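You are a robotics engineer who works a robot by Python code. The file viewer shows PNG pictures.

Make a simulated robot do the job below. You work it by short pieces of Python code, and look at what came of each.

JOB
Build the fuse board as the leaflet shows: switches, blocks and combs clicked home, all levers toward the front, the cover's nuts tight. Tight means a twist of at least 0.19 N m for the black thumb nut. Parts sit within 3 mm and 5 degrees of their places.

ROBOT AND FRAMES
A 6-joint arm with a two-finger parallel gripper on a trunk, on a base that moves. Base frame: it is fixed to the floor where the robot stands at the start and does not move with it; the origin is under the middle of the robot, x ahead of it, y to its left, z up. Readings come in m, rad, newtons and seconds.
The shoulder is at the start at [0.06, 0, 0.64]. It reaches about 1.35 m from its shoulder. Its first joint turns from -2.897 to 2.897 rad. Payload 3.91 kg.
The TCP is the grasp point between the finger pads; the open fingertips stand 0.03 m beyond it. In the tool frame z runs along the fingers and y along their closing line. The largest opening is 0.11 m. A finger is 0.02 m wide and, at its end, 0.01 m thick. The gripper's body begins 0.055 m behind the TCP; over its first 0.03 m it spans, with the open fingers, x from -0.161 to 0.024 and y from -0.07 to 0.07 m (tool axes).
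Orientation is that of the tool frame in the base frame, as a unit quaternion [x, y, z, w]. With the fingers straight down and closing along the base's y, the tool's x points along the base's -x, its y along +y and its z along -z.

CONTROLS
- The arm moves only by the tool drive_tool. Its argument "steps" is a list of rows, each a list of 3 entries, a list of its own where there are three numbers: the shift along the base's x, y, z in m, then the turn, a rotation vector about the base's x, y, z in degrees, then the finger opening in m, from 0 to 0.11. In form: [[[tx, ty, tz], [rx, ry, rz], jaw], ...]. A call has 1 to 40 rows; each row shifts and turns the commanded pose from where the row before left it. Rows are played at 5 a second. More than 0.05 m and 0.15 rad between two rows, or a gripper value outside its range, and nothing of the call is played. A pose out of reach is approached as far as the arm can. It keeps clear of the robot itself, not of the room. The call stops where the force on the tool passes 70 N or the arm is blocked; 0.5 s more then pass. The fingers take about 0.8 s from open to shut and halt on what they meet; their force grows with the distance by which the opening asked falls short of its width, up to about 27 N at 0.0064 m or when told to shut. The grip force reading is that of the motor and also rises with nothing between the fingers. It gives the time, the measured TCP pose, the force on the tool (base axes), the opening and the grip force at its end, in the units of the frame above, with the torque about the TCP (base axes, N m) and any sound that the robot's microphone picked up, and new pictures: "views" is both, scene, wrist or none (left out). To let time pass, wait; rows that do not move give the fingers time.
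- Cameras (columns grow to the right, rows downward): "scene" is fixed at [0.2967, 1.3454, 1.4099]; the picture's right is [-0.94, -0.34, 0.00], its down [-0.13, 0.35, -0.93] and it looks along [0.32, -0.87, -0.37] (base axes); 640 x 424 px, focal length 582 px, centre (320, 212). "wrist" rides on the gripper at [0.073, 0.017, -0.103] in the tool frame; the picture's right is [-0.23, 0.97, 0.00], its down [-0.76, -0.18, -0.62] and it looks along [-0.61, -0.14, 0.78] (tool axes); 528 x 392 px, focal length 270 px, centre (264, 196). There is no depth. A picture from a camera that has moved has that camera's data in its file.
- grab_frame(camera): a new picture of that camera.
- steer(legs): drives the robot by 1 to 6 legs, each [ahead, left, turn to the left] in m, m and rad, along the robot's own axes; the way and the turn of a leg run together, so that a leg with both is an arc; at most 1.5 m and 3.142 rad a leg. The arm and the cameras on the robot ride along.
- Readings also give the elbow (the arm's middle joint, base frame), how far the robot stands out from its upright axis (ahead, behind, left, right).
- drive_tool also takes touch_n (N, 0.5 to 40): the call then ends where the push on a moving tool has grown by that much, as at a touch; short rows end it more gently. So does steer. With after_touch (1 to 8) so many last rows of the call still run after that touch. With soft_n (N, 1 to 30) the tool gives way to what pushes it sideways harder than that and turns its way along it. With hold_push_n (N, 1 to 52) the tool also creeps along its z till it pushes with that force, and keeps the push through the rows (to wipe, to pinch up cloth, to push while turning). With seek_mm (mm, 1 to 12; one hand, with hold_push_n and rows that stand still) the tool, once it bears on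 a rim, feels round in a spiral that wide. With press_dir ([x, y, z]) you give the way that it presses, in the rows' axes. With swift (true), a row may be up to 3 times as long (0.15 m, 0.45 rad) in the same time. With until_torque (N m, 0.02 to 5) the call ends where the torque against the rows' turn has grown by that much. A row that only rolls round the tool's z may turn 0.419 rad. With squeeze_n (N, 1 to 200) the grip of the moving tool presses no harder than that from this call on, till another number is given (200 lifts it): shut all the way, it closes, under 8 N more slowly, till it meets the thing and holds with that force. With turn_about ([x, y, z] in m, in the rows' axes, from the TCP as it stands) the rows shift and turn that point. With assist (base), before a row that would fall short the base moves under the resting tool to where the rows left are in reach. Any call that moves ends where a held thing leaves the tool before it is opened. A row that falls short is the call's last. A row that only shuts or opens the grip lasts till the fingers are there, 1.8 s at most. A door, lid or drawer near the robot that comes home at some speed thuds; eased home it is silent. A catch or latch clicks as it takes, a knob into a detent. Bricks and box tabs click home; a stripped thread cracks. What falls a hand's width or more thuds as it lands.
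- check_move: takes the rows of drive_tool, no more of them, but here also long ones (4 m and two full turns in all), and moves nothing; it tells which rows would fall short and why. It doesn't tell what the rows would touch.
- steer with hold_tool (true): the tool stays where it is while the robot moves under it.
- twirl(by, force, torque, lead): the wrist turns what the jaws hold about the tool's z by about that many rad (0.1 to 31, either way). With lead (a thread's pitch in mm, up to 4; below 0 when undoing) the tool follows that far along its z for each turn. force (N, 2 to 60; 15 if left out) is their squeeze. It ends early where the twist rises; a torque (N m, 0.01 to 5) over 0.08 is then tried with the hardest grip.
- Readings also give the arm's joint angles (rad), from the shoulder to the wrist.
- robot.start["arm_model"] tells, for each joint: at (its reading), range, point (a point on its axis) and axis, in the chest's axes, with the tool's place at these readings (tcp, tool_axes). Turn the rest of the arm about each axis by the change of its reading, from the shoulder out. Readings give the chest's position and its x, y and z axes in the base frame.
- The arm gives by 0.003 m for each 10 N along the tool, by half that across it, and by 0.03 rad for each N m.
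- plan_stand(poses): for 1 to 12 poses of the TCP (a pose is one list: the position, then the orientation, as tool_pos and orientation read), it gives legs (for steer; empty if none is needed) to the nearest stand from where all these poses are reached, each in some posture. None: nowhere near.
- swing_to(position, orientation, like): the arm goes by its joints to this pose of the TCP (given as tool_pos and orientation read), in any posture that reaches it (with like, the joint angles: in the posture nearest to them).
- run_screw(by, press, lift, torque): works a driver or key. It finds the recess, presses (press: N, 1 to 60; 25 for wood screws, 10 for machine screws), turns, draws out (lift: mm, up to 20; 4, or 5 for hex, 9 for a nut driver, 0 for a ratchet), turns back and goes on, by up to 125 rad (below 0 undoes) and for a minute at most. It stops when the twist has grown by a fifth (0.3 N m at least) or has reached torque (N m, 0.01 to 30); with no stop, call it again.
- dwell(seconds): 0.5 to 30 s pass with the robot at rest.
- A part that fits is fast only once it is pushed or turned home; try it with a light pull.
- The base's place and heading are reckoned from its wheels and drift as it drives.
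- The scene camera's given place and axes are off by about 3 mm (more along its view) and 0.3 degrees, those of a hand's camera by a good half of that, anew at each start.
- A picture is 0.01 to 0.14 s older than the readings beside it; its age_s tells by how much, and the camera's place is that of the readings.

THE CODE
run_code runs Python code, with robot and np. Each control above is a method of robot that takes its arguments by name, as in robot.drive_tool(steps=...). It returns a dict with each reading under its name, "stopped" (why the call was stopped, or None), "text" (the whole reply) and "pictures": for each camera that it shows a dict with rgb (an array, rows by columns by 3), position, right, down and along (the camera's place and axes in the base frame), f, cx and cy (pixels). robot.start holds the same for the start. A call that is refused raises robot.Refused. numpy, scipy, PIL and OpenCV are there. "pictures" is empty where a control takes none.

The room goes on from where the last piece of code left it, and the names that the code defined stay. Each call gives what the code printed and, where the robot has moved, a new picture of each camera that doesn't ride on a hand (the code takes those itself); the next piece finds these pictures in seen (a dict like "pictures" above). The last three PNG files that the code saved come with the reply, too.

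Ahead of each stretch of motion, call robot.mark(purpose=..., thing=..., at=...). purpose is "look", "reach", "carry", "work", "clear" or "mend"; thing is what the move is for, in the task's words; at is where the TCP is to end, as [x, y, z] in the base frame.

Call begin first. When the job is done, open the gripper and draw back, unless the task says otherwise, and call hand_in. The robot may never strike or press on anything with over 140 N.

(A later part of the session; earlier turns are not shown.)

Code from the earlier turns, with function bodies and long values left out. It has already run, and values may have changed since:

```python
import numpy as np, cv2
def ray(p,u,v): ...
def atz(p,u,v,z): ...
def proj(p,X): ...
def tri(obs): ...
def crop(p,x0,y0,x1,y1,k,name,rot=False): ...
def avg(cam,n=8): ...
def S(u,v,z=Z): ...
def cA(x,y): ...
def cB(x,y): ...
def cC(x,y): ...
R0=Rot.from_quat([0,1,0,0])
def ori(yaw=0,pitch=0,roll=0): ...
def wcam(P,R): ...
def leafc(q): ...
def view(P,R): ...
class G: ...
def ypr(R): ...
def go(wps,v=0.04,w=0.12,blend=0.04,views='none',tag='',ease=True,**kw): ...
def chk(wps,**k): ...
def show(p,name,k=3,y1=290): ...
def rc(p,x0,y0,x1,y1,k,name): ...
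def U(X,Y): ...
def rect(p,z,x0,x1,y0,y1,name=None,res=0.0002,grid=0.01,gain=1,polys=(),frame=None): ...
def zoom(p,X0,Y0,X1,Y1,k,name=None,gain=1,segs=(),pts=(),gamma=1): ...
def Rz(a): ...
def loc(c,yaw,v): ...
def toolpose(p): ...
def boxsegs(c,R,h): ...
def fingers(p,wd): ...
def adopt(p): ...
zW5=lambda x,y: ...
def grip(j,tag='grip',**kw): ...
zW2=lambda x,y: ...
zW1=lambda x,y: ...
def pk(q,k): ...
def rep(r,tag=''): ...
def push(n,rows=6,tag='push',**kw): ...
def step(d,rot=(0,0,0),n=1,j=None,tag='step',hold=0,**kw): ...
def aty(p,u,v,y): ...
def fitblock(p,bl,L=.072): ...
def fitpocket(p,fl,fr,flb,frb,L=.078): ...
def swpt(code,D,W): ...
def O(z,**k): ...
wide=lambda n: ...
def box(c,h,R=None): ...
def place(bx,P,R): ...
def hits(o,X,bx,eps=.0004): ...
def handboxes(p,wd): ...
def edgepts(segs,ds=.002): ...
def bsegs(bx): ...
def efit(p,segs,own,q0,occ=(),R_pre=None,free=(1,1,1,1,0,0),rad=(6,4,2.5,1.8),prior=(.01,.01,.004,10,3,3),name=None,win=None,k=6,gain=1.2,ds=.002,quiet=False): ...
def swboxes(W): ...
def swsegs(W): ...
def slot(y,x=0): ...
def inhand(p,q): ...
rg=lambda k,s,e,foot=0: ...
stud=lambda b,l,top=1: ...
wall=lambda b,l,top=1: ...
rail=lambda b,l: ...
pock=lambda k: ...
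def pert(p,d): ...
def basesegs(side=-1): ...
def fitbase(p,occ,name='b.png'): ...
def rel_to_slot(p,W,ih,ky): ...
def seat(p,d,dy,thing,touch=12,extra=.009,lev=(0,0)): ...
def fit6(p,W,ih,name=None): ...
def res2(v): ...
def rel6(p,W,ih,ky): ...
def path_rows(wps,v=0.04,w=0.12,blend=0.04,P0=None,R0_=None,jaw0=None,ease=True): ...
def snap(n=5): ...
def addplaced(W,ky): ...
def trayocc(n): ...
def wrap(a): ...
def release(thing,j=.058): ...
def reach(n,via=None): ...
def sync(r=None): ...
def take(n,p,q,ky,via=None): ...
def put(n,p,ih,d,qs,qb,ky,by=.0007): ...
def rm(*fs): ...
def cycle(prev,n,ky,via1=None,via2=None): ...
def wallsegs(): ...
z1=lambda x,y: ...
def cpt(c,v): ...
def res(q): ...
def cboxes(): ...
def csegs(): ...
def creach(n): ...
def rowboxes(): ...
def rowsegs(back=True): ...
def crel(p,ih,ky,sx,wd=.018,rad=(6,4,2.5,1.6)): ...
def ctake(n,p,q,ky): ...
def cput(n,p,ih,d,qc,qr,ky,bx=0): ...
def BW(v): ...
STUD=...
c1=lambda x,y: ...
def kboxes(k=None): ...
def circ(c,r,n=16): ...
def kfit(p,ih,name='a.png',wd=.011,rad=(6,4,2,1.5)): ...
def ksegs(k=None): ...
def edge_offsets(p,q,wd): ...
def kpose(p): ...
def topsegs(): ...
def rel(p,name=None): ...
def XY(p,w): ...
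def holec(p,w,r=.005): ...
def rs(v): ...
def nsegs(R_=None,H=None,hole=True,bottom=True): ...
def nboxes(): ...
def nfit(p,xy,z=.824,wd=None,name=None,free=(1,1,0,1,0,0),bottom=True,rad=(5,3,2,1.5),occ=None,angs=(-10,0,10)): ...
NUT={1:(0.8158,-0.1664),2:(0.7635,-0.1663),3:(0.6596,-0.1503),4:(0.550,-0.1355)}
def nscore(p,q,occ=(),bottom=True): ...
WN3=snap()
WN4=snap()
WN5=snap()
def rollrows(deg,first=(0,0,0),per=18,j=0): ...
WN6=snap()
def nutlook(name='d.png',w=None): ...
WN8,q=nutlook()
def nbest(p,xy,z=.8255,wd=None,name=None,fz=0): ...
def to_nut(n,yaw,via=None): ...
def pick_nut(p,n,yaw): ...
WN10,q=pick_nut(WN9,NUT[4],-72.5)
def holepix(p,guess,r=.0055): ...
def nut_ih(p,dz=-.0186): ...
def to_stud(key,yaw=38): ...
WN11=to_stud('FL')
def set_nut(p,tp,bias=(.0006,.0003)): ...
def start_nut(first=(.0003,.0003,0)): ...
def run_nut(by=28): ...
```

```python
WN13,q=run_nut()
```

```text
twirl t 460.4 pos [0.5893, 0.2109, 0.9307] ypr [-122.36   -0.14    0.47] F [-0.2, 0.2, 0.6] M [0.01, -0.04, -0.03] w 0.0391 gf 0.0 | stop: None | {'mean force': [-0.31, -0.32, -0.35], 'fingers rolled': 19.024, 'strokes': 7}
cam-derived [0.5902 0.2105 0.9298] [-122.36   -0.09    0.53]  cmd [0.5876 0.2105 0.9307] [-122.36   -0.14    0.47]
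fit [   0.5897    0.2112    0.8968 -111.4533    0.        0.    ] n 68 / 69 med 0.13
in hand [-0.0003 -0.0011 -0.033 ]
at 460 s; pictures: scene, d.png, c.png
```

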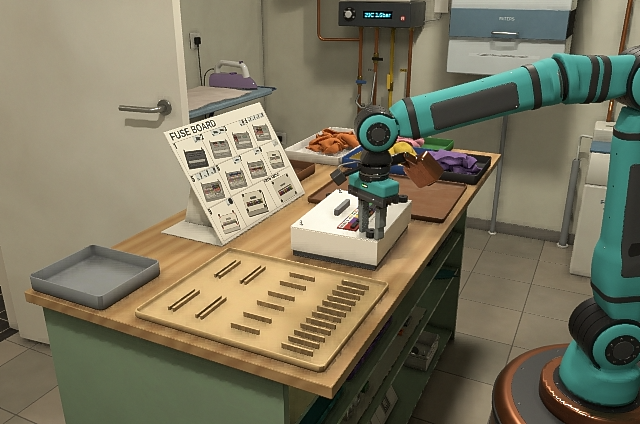

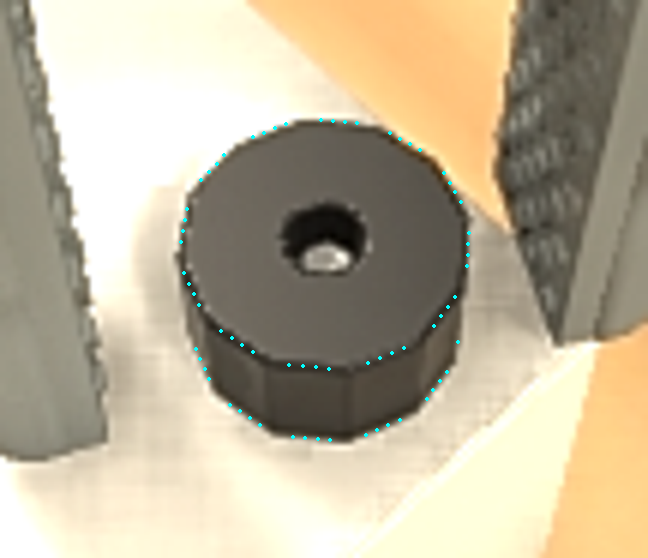

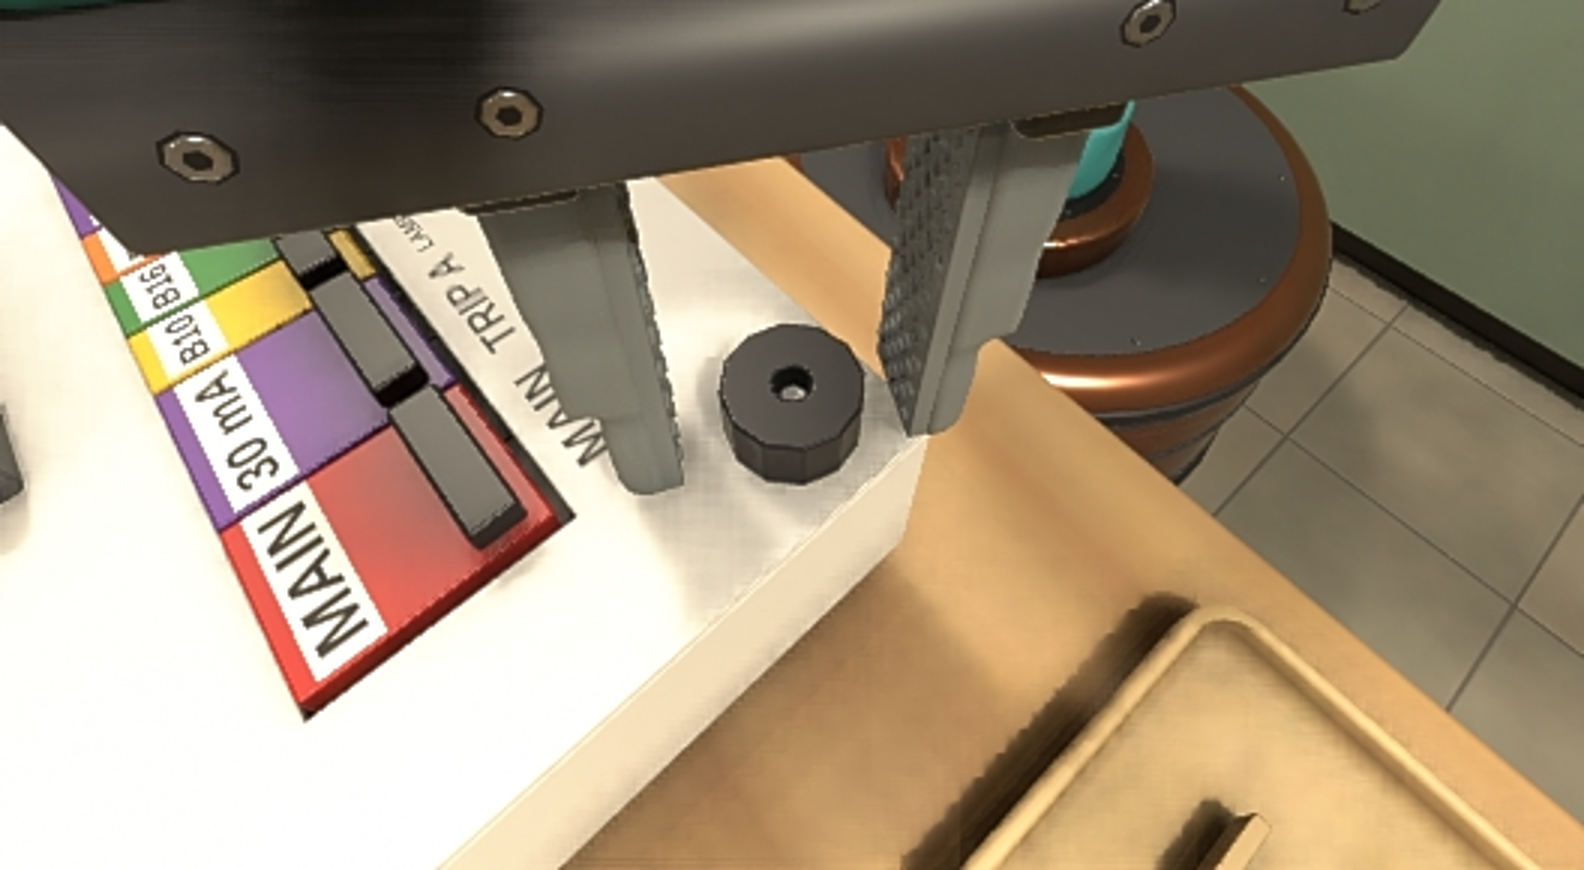

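```python
WN14,q=run_nut(by=10); print(G.last['text'])
```

```text
twirl t 498.1 pos [0.5892, 0.2119, 0.9273] ypr [-3.09  0.58 -0.33] F [0.4, -0.3, 0.9] M [0.02, 0.01, 0.01] w 0.0392 gf 0.0 | stop: the twist at the wrist rose to the torque asked for | {'mean force': [-0.09, -0.48, 0.32], 'fingers rolled': 3.491, 'strokes': 5}
cam-derived [0.5885 0.2115 0.9277] [-3.13  0.56 -0.2 ]  cmd [0.5884 0.212  0.9273] [-3.09  0.58 -0.33]
fit [0.589  0.2112 0.8954 3.7883 0.     0.    ] n 71 / 72 med 0.3
in hand [ 0.0002 -0.0002 -0.0323]
clock: 498.1
tool_pos: [0.5892, 0.2119, 0.9273]
orientation: [0.027, 1.0, -0.003, 0.005]
force: [0.4, -0.3, 0.9]
mean force: [-0.09, -0.48, 0.32]
moment: [0.02, 0.01, 0.01]
grip_width: 0.0392
finger_force: 0.0
joint angles: [-0.386, -0.035, 0.0, 1.871, -0.009, 1.295, 0.442]
elbow: [0.0858, 0.0104, 1.2319]
robot x, y, heading: [-0.0006, 0.0013, 0.0]
stands out: [0.751, 0.305, 0.305, 0.305]
chest position: [0.0625, -0.0004, 0.639]
chest axes: [[1.0, 0.0, -0.0027], [0.0, 1.0, -0.0007], [0.0027, 0.0007, 1.0]]
fingers rolled: 3.491
strokes: 5
stopped: the twist at the wrist rose to the torque asked for
at 498 s; pictures: scene, d.png, c.png
```

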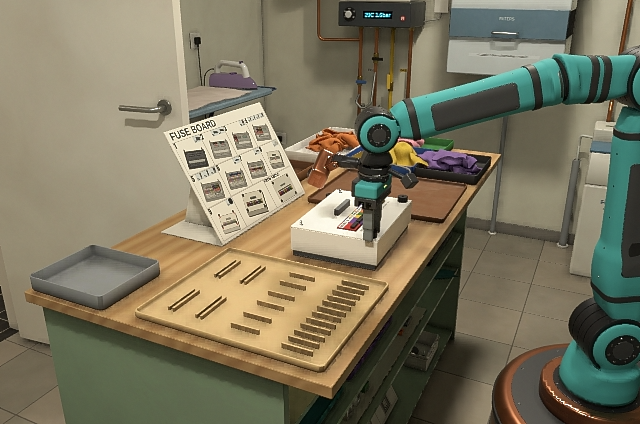

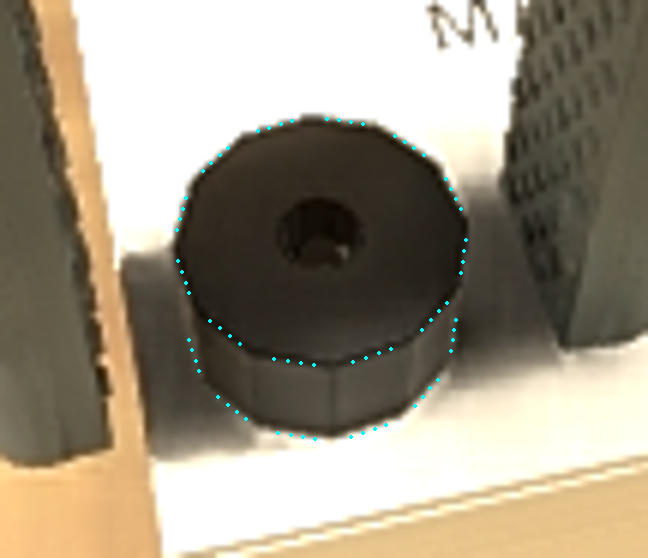

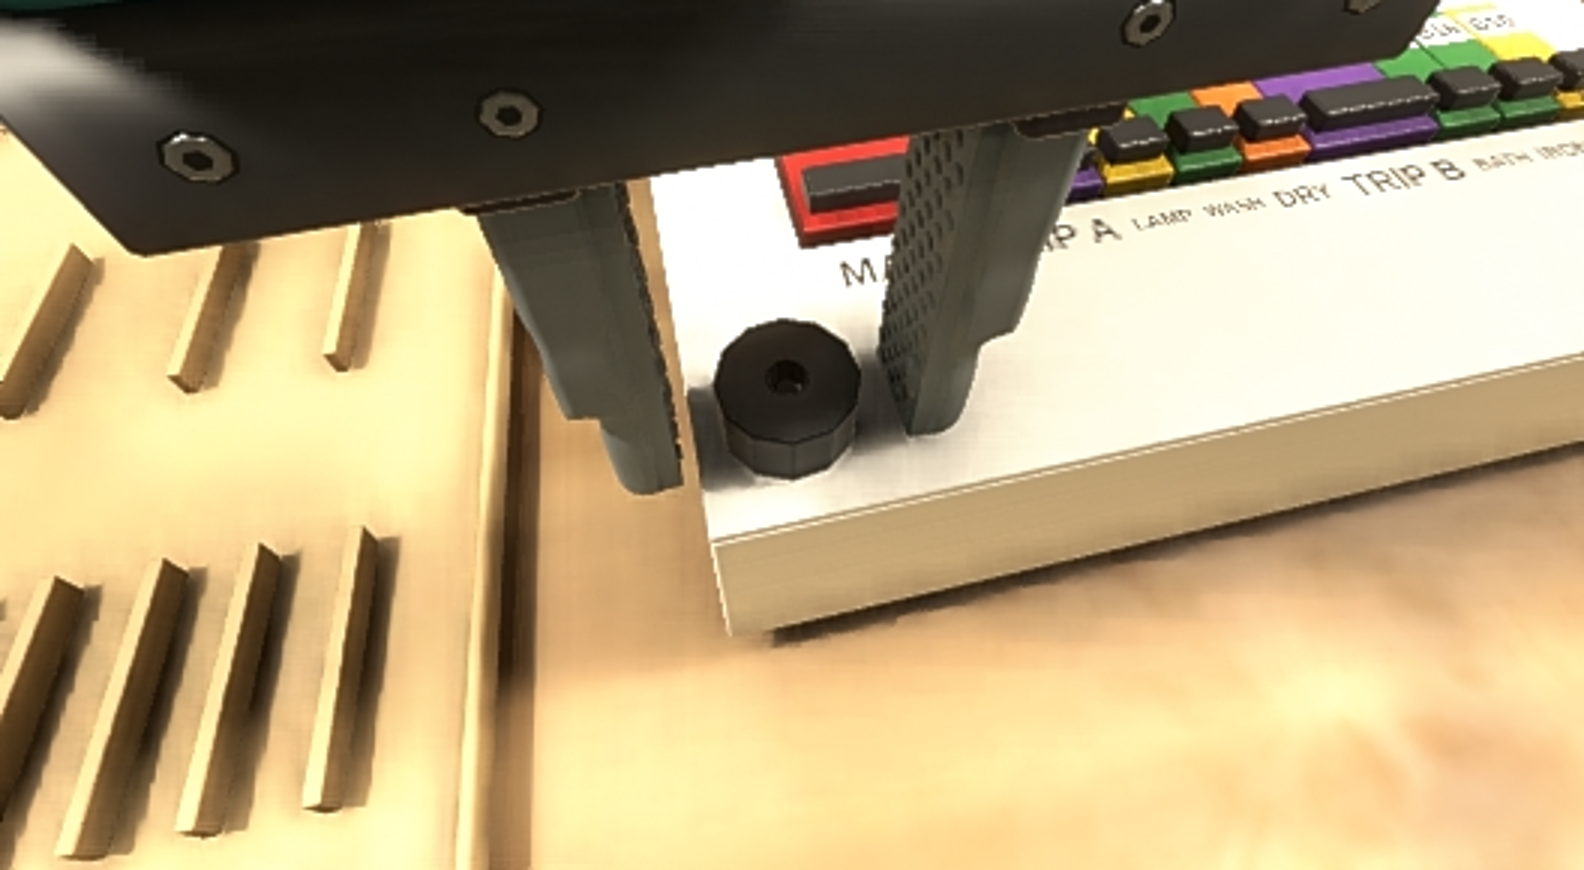

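```python
NUT[2]=(.7633,-.167); NUT[1]=(.8153,-.1675)
WN15,q=to_nut(NUT[2],-59); show(WN15,'c.png')
rect(WN15,.8395,NUT[2][0]-.02,NUT[2][0]+.02,NUT[2][1]-.02,NUT[2][1]+.02,'e.png',res=.00005,grid=.005,gain=1.4)
```

```text
17 every row is in reach
 t 502.7 pos [0.7648, -0.1663, 0.8886] ypr [-59.08   0.2    0.11] F [0.0, 0.2, 0.6] M [-0.02, 0.0, -0.02] w 0.0371 gf 0.0 | stop: None | {}
cam-derived [ 0.7636 -0.1665  0.8891] [-59.28   0.09   0.07]  cmd [ 0.7633 -0.167   0.888 ] [-59.  -0.   0.]
[(np.float64(0.288), np.float64(-0.4)), (np.float64(0.288), np.float64(-0.5)), (np.float64(0.288), np.float64(-0.4)), (np.float64(0.288), np.float64(-0.4)), (np.float64(0.288), np.float64(-0.1))] [ 0.7628 -0.1682  0.8261 -0.405 ]
at 503 s; pictures: scene, d.png, c.png, e.png
```

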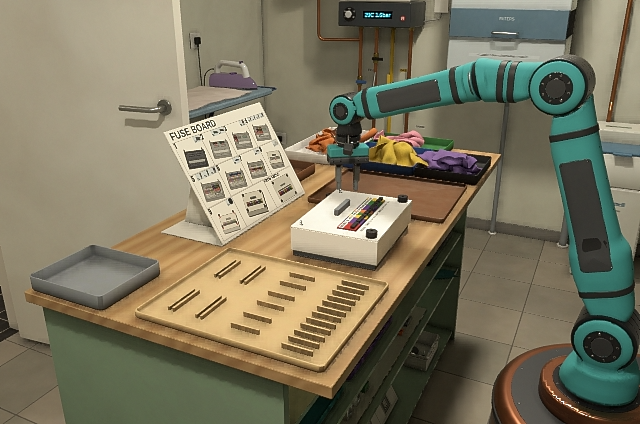

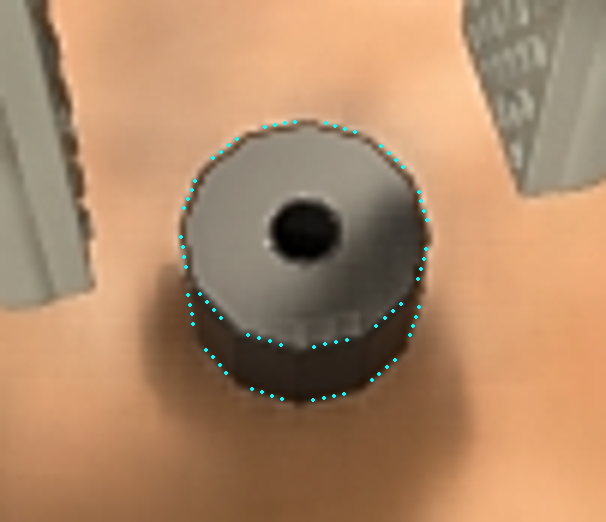

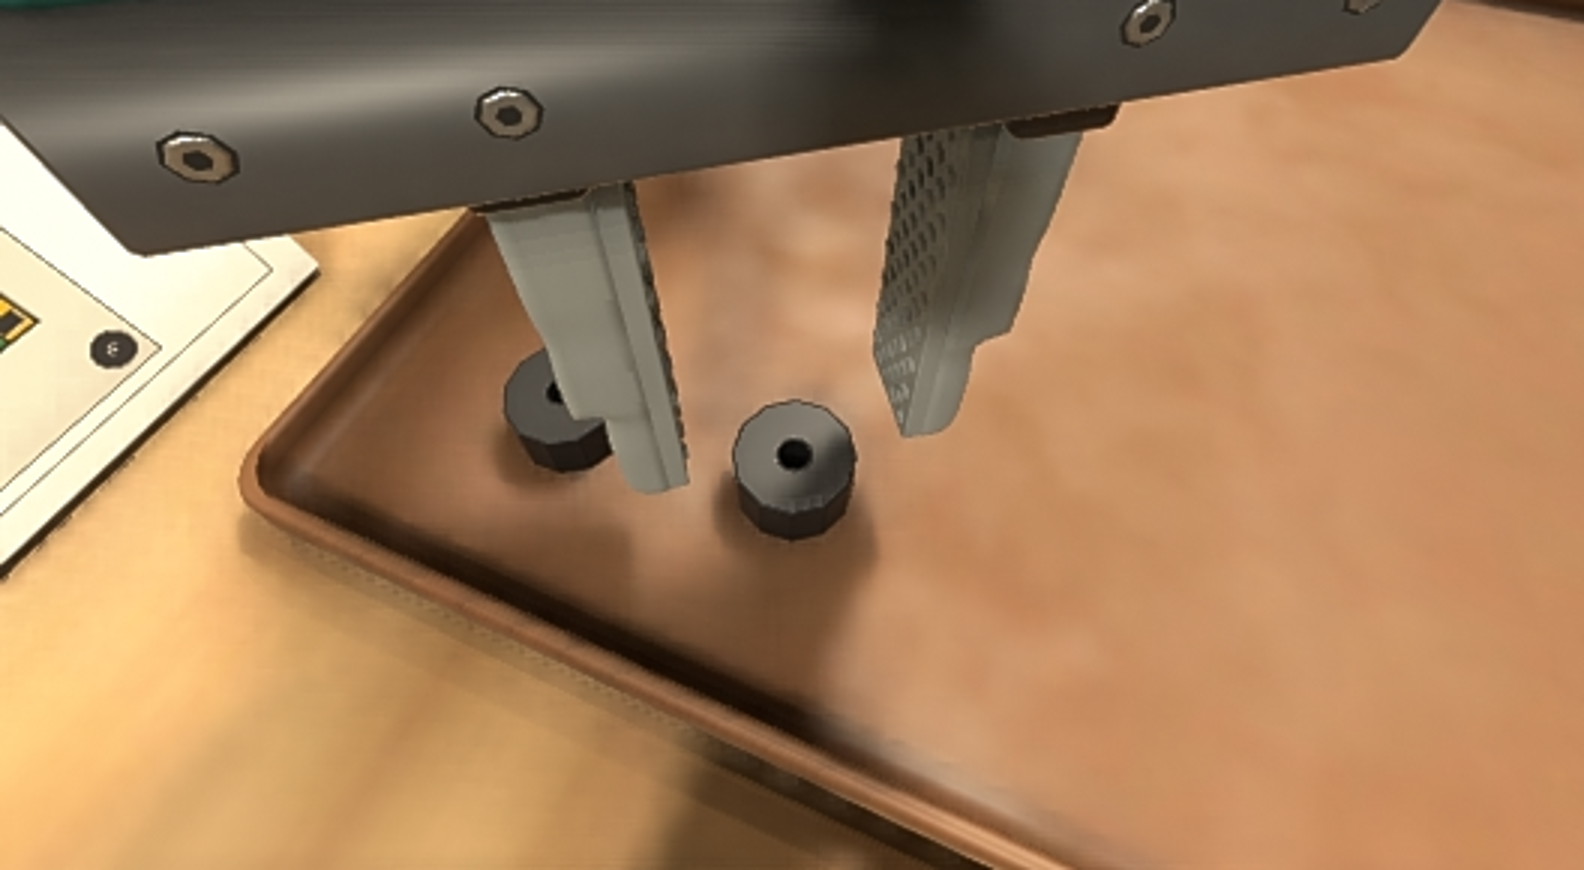

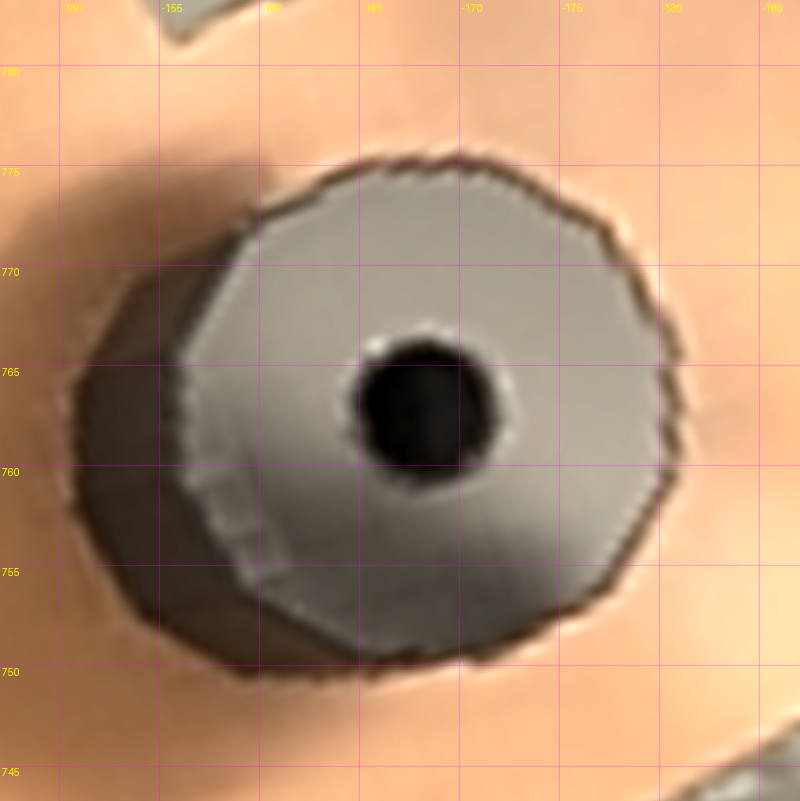

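```python
def pick2(p,c,yw):
    adopt(p)
    robot.mark(purpose='reach',thing='black thumb nut',at=[float(c[0]),float(c[1]),.8585])
    r=go([([c[0],c[1],.874],ori(yw),.037),([c[0],c[1],.8588],None,.037)],v=.008,blend=.006,touch_n=6,tag='down')
    assert not r['stopped']
    r=grip(0); p2=snap(); v=nut_ih(p2); assert .022<r['grip_width']<.026 and np.abs(v[:2]).max()<.002
    return p2
WN16=pick2(WN15,(.7628,-.1683),-60.3)
WN17=to_stud('BR')
```

```text
down t 504.5 pos [0.7648, -0.1677, 0.8589] ypr [-60.16  -0.     0.  ] F [0.7, 0.2, 0.5] M [0.04, 0.0, 0.01] w 0.0371 gf 0.1 | stop: None | {}
grip t 505.1 pos [0.7644, -0.1677, 0.8586] ypr [-60.16  -0.     0.  ] F [0.2, 1.3, 0.5] M [-0.02, 0.0, 0.0] w 0.0252 gf 26.7 | stop: None | {'mean force': [0.05, 0.23, -0.33]}
cam-derived [ 0.7617 -0.1686  0.8587] [-60.12  -0.11  -0.02]  cmd [ 0.7628 -0.1683  0.8588] [-60.3  -0.    0. ]
hole in hand [ 0.0002  0.0002 -0.0186] 0.0066
17 every row is in reach
 t 508.6 pos [0.7447, -0.0388, 0.9761] ypr [37.81  0.11 -0.04] F [-0.7, 0.5, -0.7] M [-0.02, 0.01, 0.0] w 0.0252 gf 26.8 | stop: None | {}
cam-derived [ 0.7441 -0.0362  0.9756] [37.84 -0.02 -0.01]  cmd [ 0.7435 -0.0391  0.977 ] [38. -0.  0.]
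hole in hand [ 0.0002  0.0003 -0.0186] 0.0066
at 509 s; pictures: scene, d.png, c.png
```

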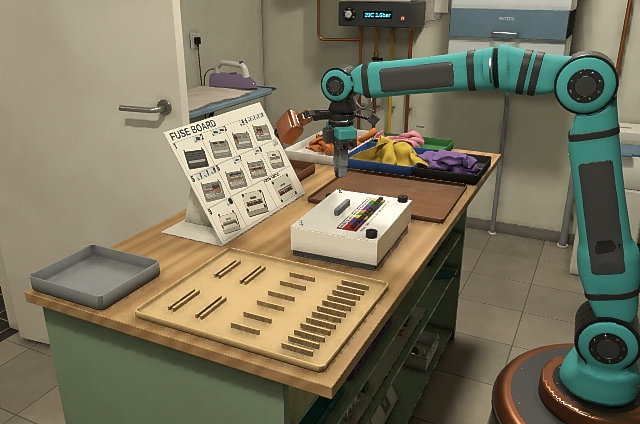

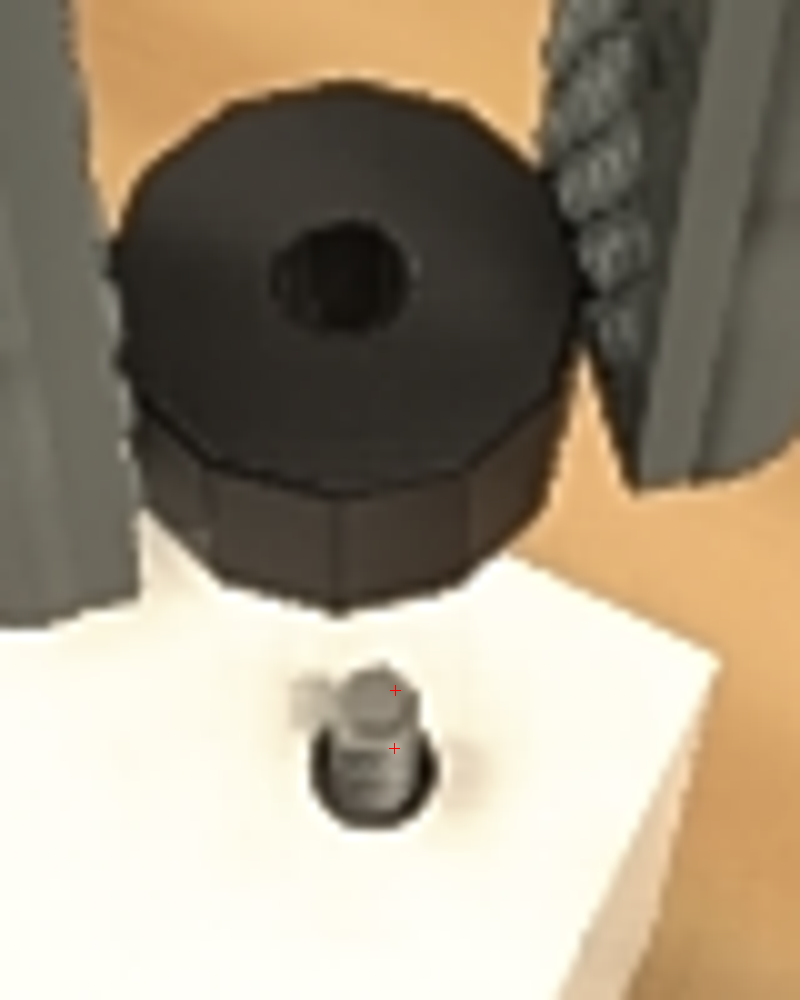

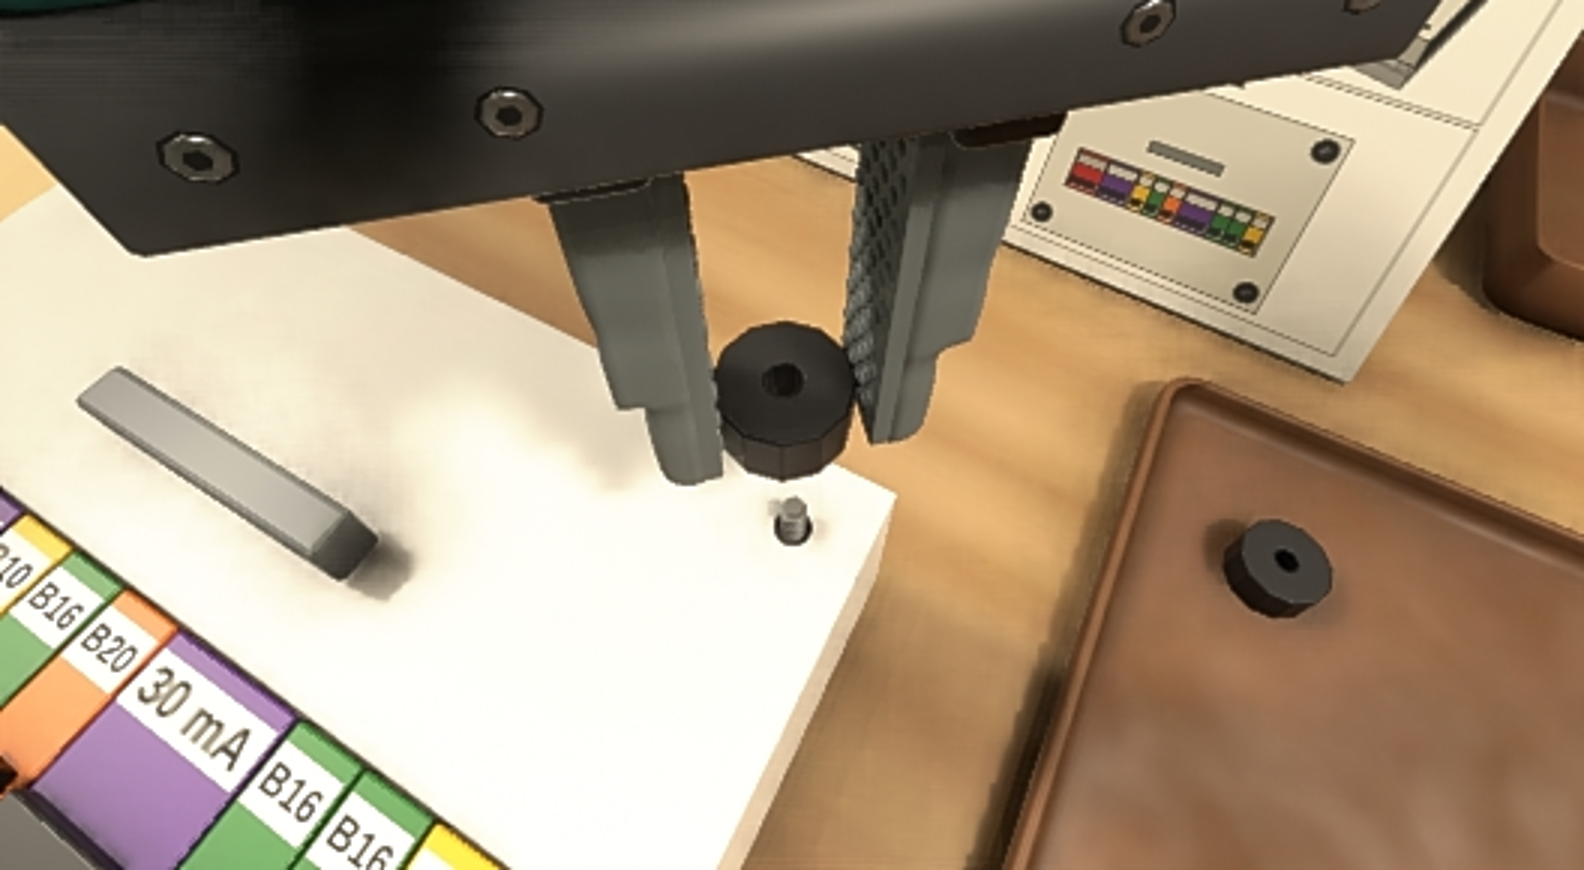

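```python
WN18=set_nut(WN17,(379,700),bias=(.0006,.0004))
```

```text
hole in hand [ 0.0002  0.0003 -0.0186] 0.0066
stud [ 0.7434 -0.0383  0.9062] shift [-0.0001 -0.0021]
near t 510.0 pos [0.7441, -0.0408, 0.9432] ypr [38.28 -0.07  0.15] F [0.0, 0.2, 0.7] M [0.0, -0.02, 0.03] w 0.0252 gf 27.1 | stop: None | {}
touch t 512.1 pos [0.7444, -0.0408, 0.9341] ypr [38.28 -0.07  0.15] F [-0.8, 1.3, 0.4] M [-0.03, 0.0, 0.03] w 0.0252 gf 26.7 | stop: stopped in row 8: the force on the tool changed by as much as was asked; the commanded pose now lies on the row's line, as far along as the tool got | {'stopped in row 8': "the force on the tool changed by as much as was asked; the commanded pose now lies on the row's line, as far along as the tool got"}
pushed aside [0.0003 0.    ]
cam-derived [ 0.7427 -0.0401  0.9344] [38.23  0.01  0.15]  cmd [ 0.7435 -0.0403  0.9341] [38.28 -0.07  0.15]
hole in hand [-0.0001  0.0005 -0.0186] 0.0066
at 512 s; pictures: scene, c.png
```

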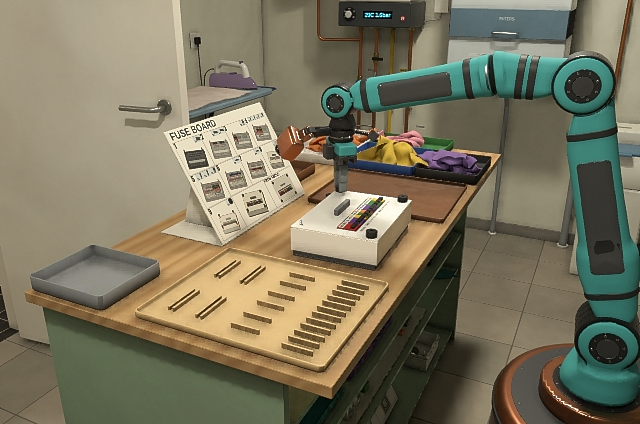

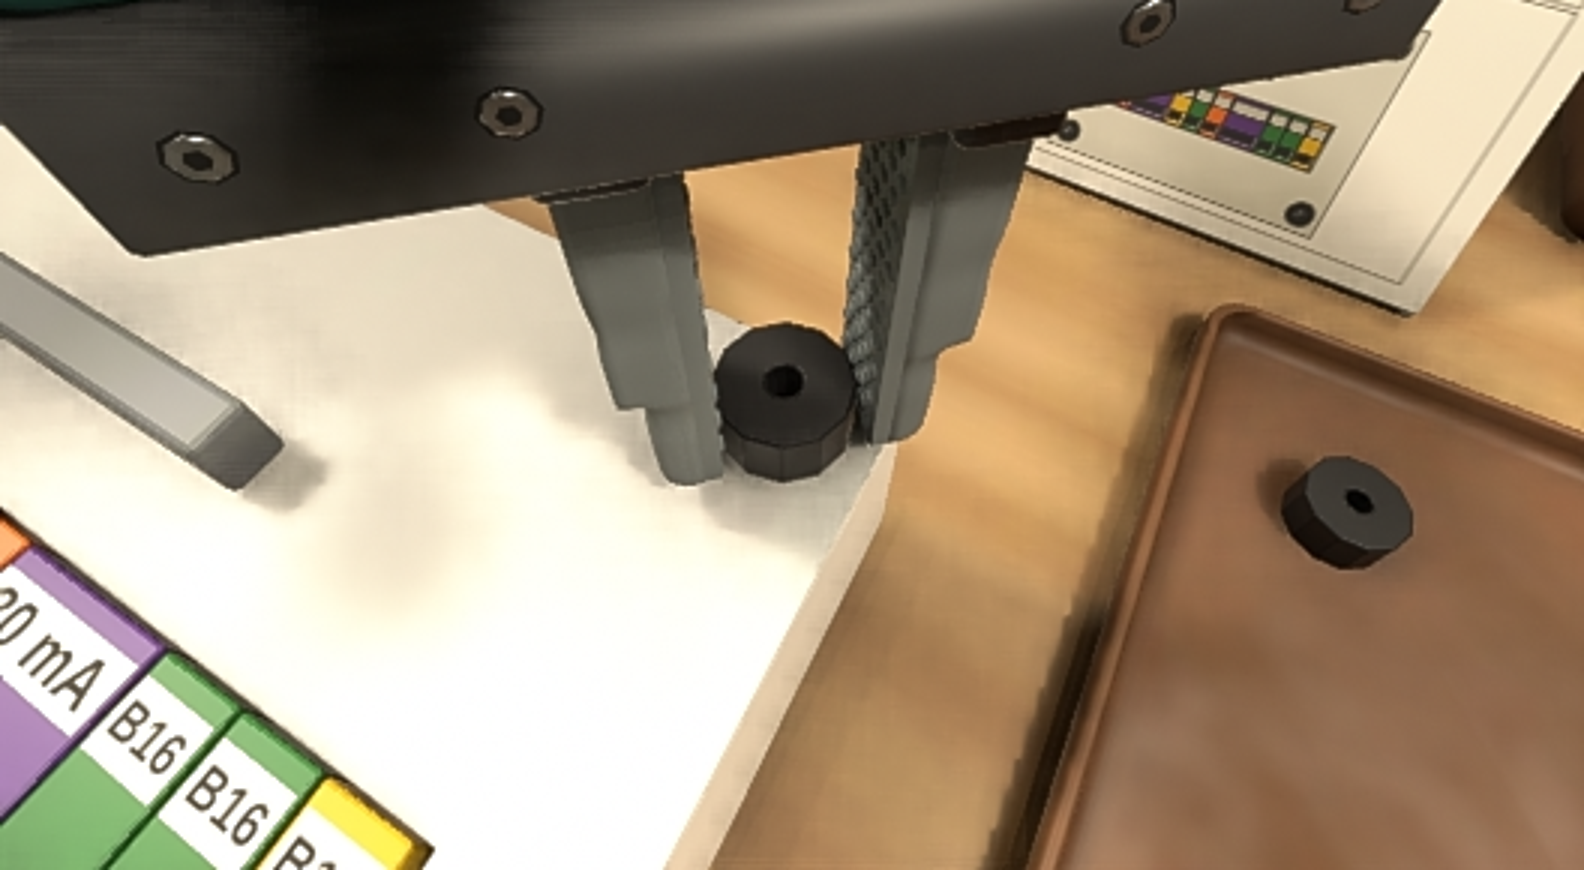

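```python
r=start_nut(first=(.0006,.0009,0))
```

```text
start t 515.0 pos [0.7459, -0.0386, 0.9323] ypr [-111.86   -0.06   -0.09] F [0.3, 1.3, 5.3] M [0.05, -0.13, 0.03] w 0.0252 gf 26.6 | stop: None | {}
at 515 s; pictures: scene
```

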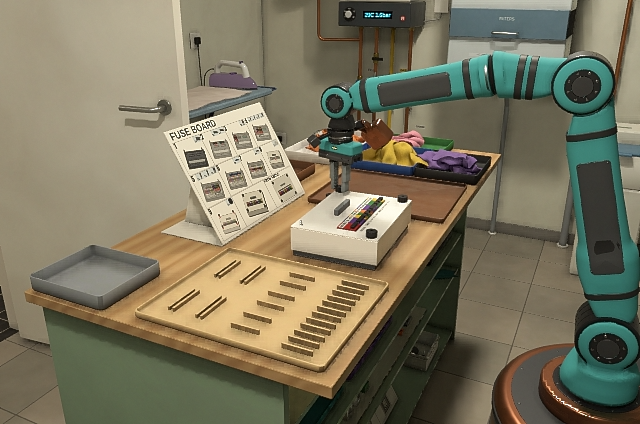

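```python
WN19,q=run_nut()
```

```text
twirl t 579.5 pos [0.7453, -0.0394, 0.9315] ypr [-151.4     0.22    0.42] F [0.3, 0.8, 0.1] M [-0.03, -0.03, 0.0] w 0.0392 gf 0.0 | stop: None | {'mean force': [0.25, -0.24, -0.43], 'fingers rolled': 19.548, 'strokes': 7}
cam-derived [ 0.7426 -0.04    0.931 ] [-151.44    0.33    0.48]  cmd [ 0.7434 -0.0396  0.9315] [-151.4     0.22    0.42]
fit [   0.7428   -0.0407    0.8962 -149.3339    0.        0.    ] n 72 / 72 med 0.17
in hand [-0.0001  0.0004 -0.0348]
at 579 s; pictures: scene, d.png, c.png
```

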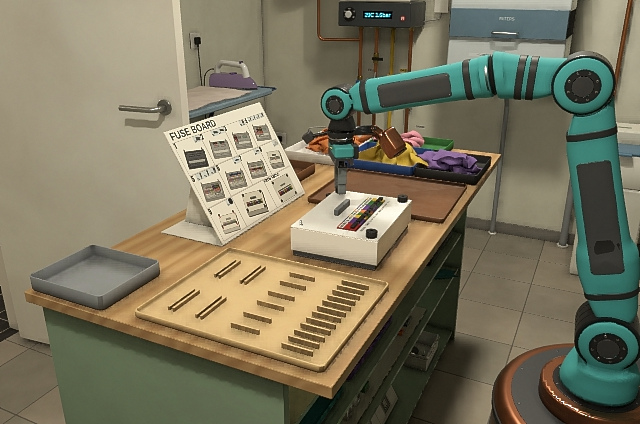

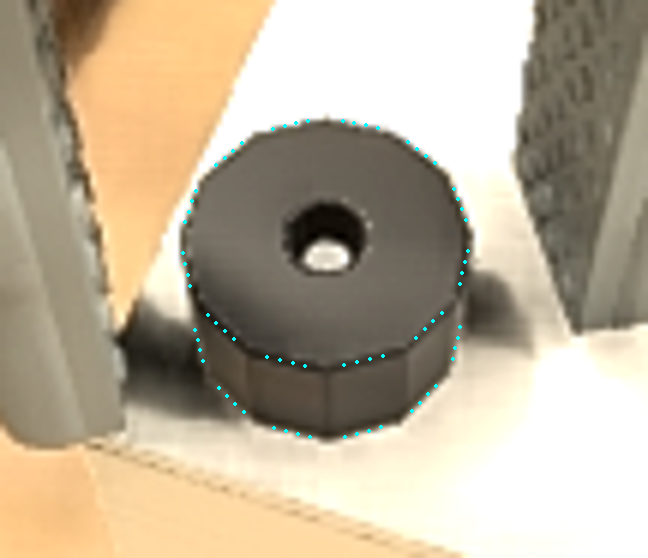

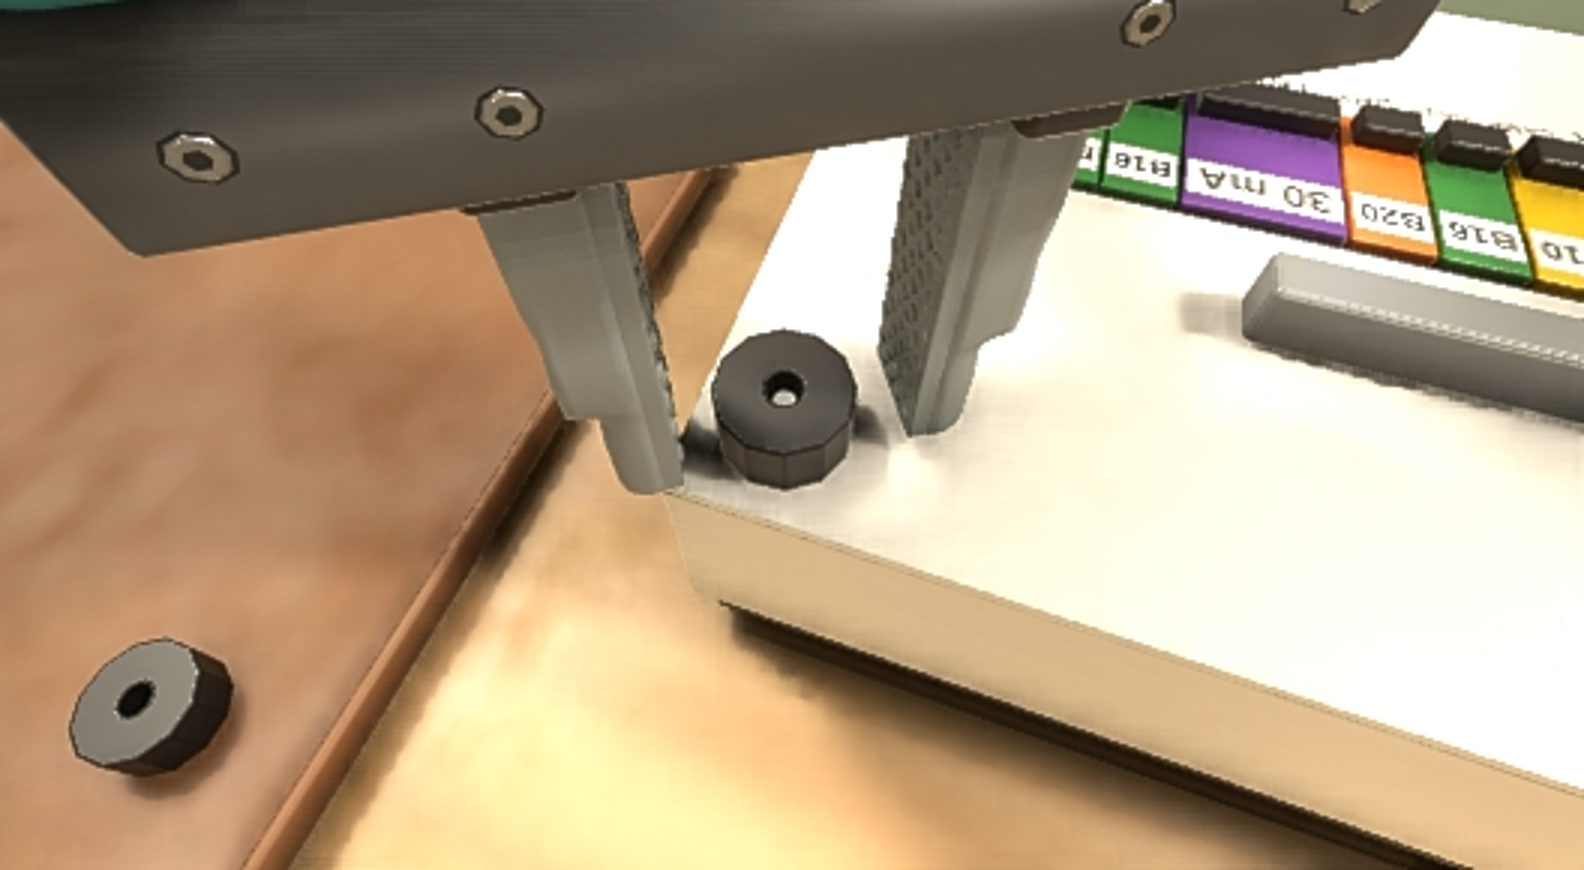

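```python
WN20,q=run_nut(by=10)
```

```text
twirl t 608.9 pos [0.7441, -0.0386, 0.9306] ypr [ 2.29  0.11 -0.23] F [-0.4, 0.3, 0.4] M [-0.01, 0.03, 0.0] w 0.0395 gf 0.1 | stop: the twist at the wrist rose to the torque asked for | {'mean force': [0.01, 0.09, 0.45], 'fingers rolled': 3.578, 'strokes': 4}
cam-derived [ 0.7432 -0.0385  0.9308] [ 2.32  0.13 -0.28]  cmd [ 0.7433 -0.0385  0.9306] [ 2.29  0.11 -0.23]
fit [ 0.7435 -0.0388  0.8965 -3.704   0.      0.    ] n 67 / 68 med 0.21
in hand [ 0.0002 -0.0001 -0.0343]
at 609 s; pictures: scene, d.png, c.png
```

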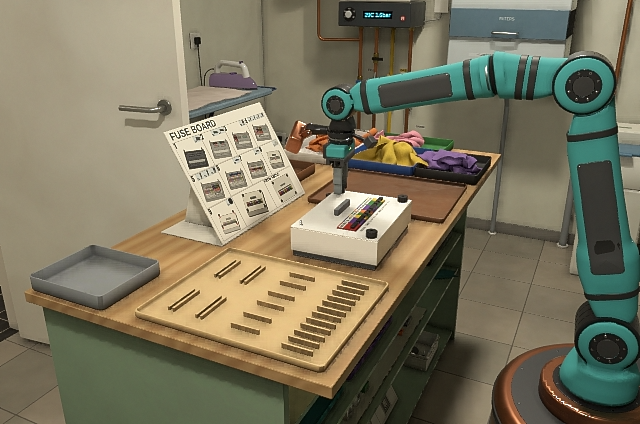

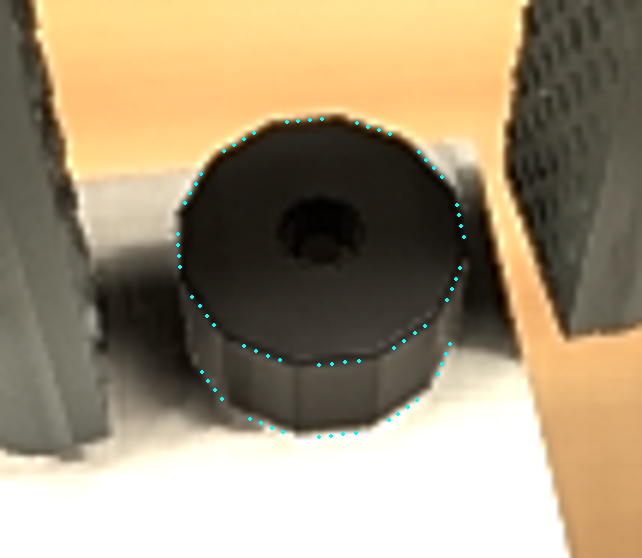

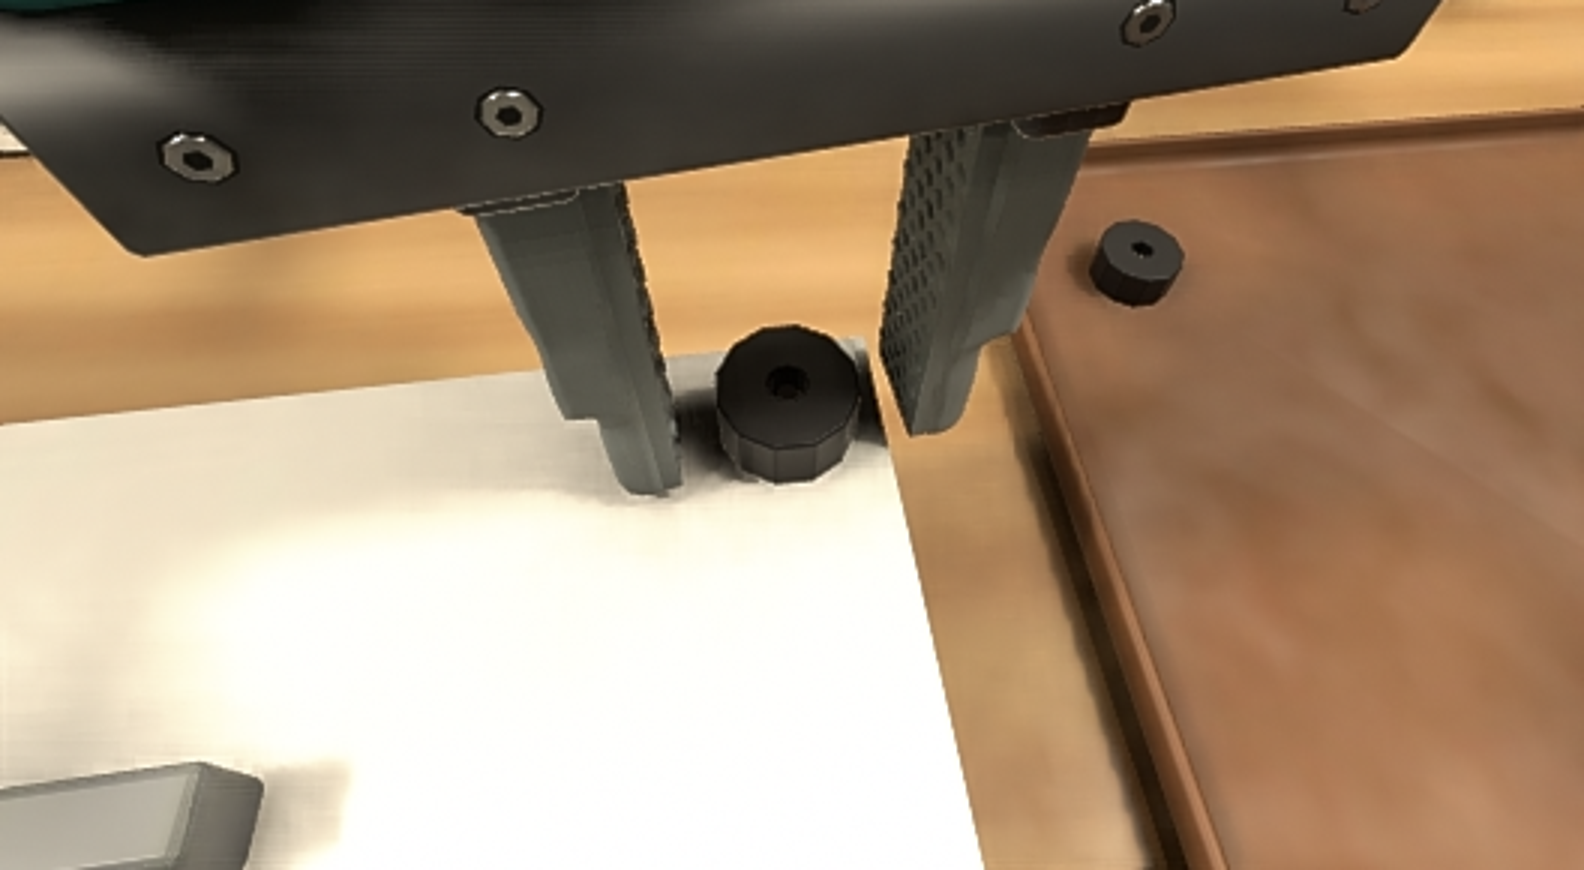

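```python
print('leaflet corner',atz(WN17,*U(1345,380),.82),'bin foot',atz(WN17,*U(1500,305),.82),atz(WN17,*U(1584,340),.82))
nbest(WN19,NUT[1],name='d.png'); nbest(WN18,NUT[1])
ps=avg('scene',6); crop(ps,250,110,400,220,8,'e.png')
```

```text
leaflet corner [ 0.9077 -0.189   0.82  ] bin foot [ 0.9716 -0.2443  0.82  ] [ 0.966  -0.2725  0.82  ]
[(np.float64(0.381), np.float64(-2.8)), (np.float64(0.38), np.float64(-2.5)), (np.float64(0.38), np.float64(-2.6)), (np.float64(0.38), np.float64(-2.7)), (np.float64(0.33), np.float64(8.5))] [ 0.8151 -0.1695  0.8255 -2.8491]
[(np.float64(0.302), np.float64(-3.1)), (np.float64(0.301), np.float64(-3.2)), (np.float64(0.301), np.float64(-2.8)), (np.float64(0.301), np.float64(-2.6)), (np.float64(0.301), np.float64(-2.9))] [ 0.8144 -0.1681  0.8255 -3.1371]
at 609 s; pictures: d.png, e.png
```

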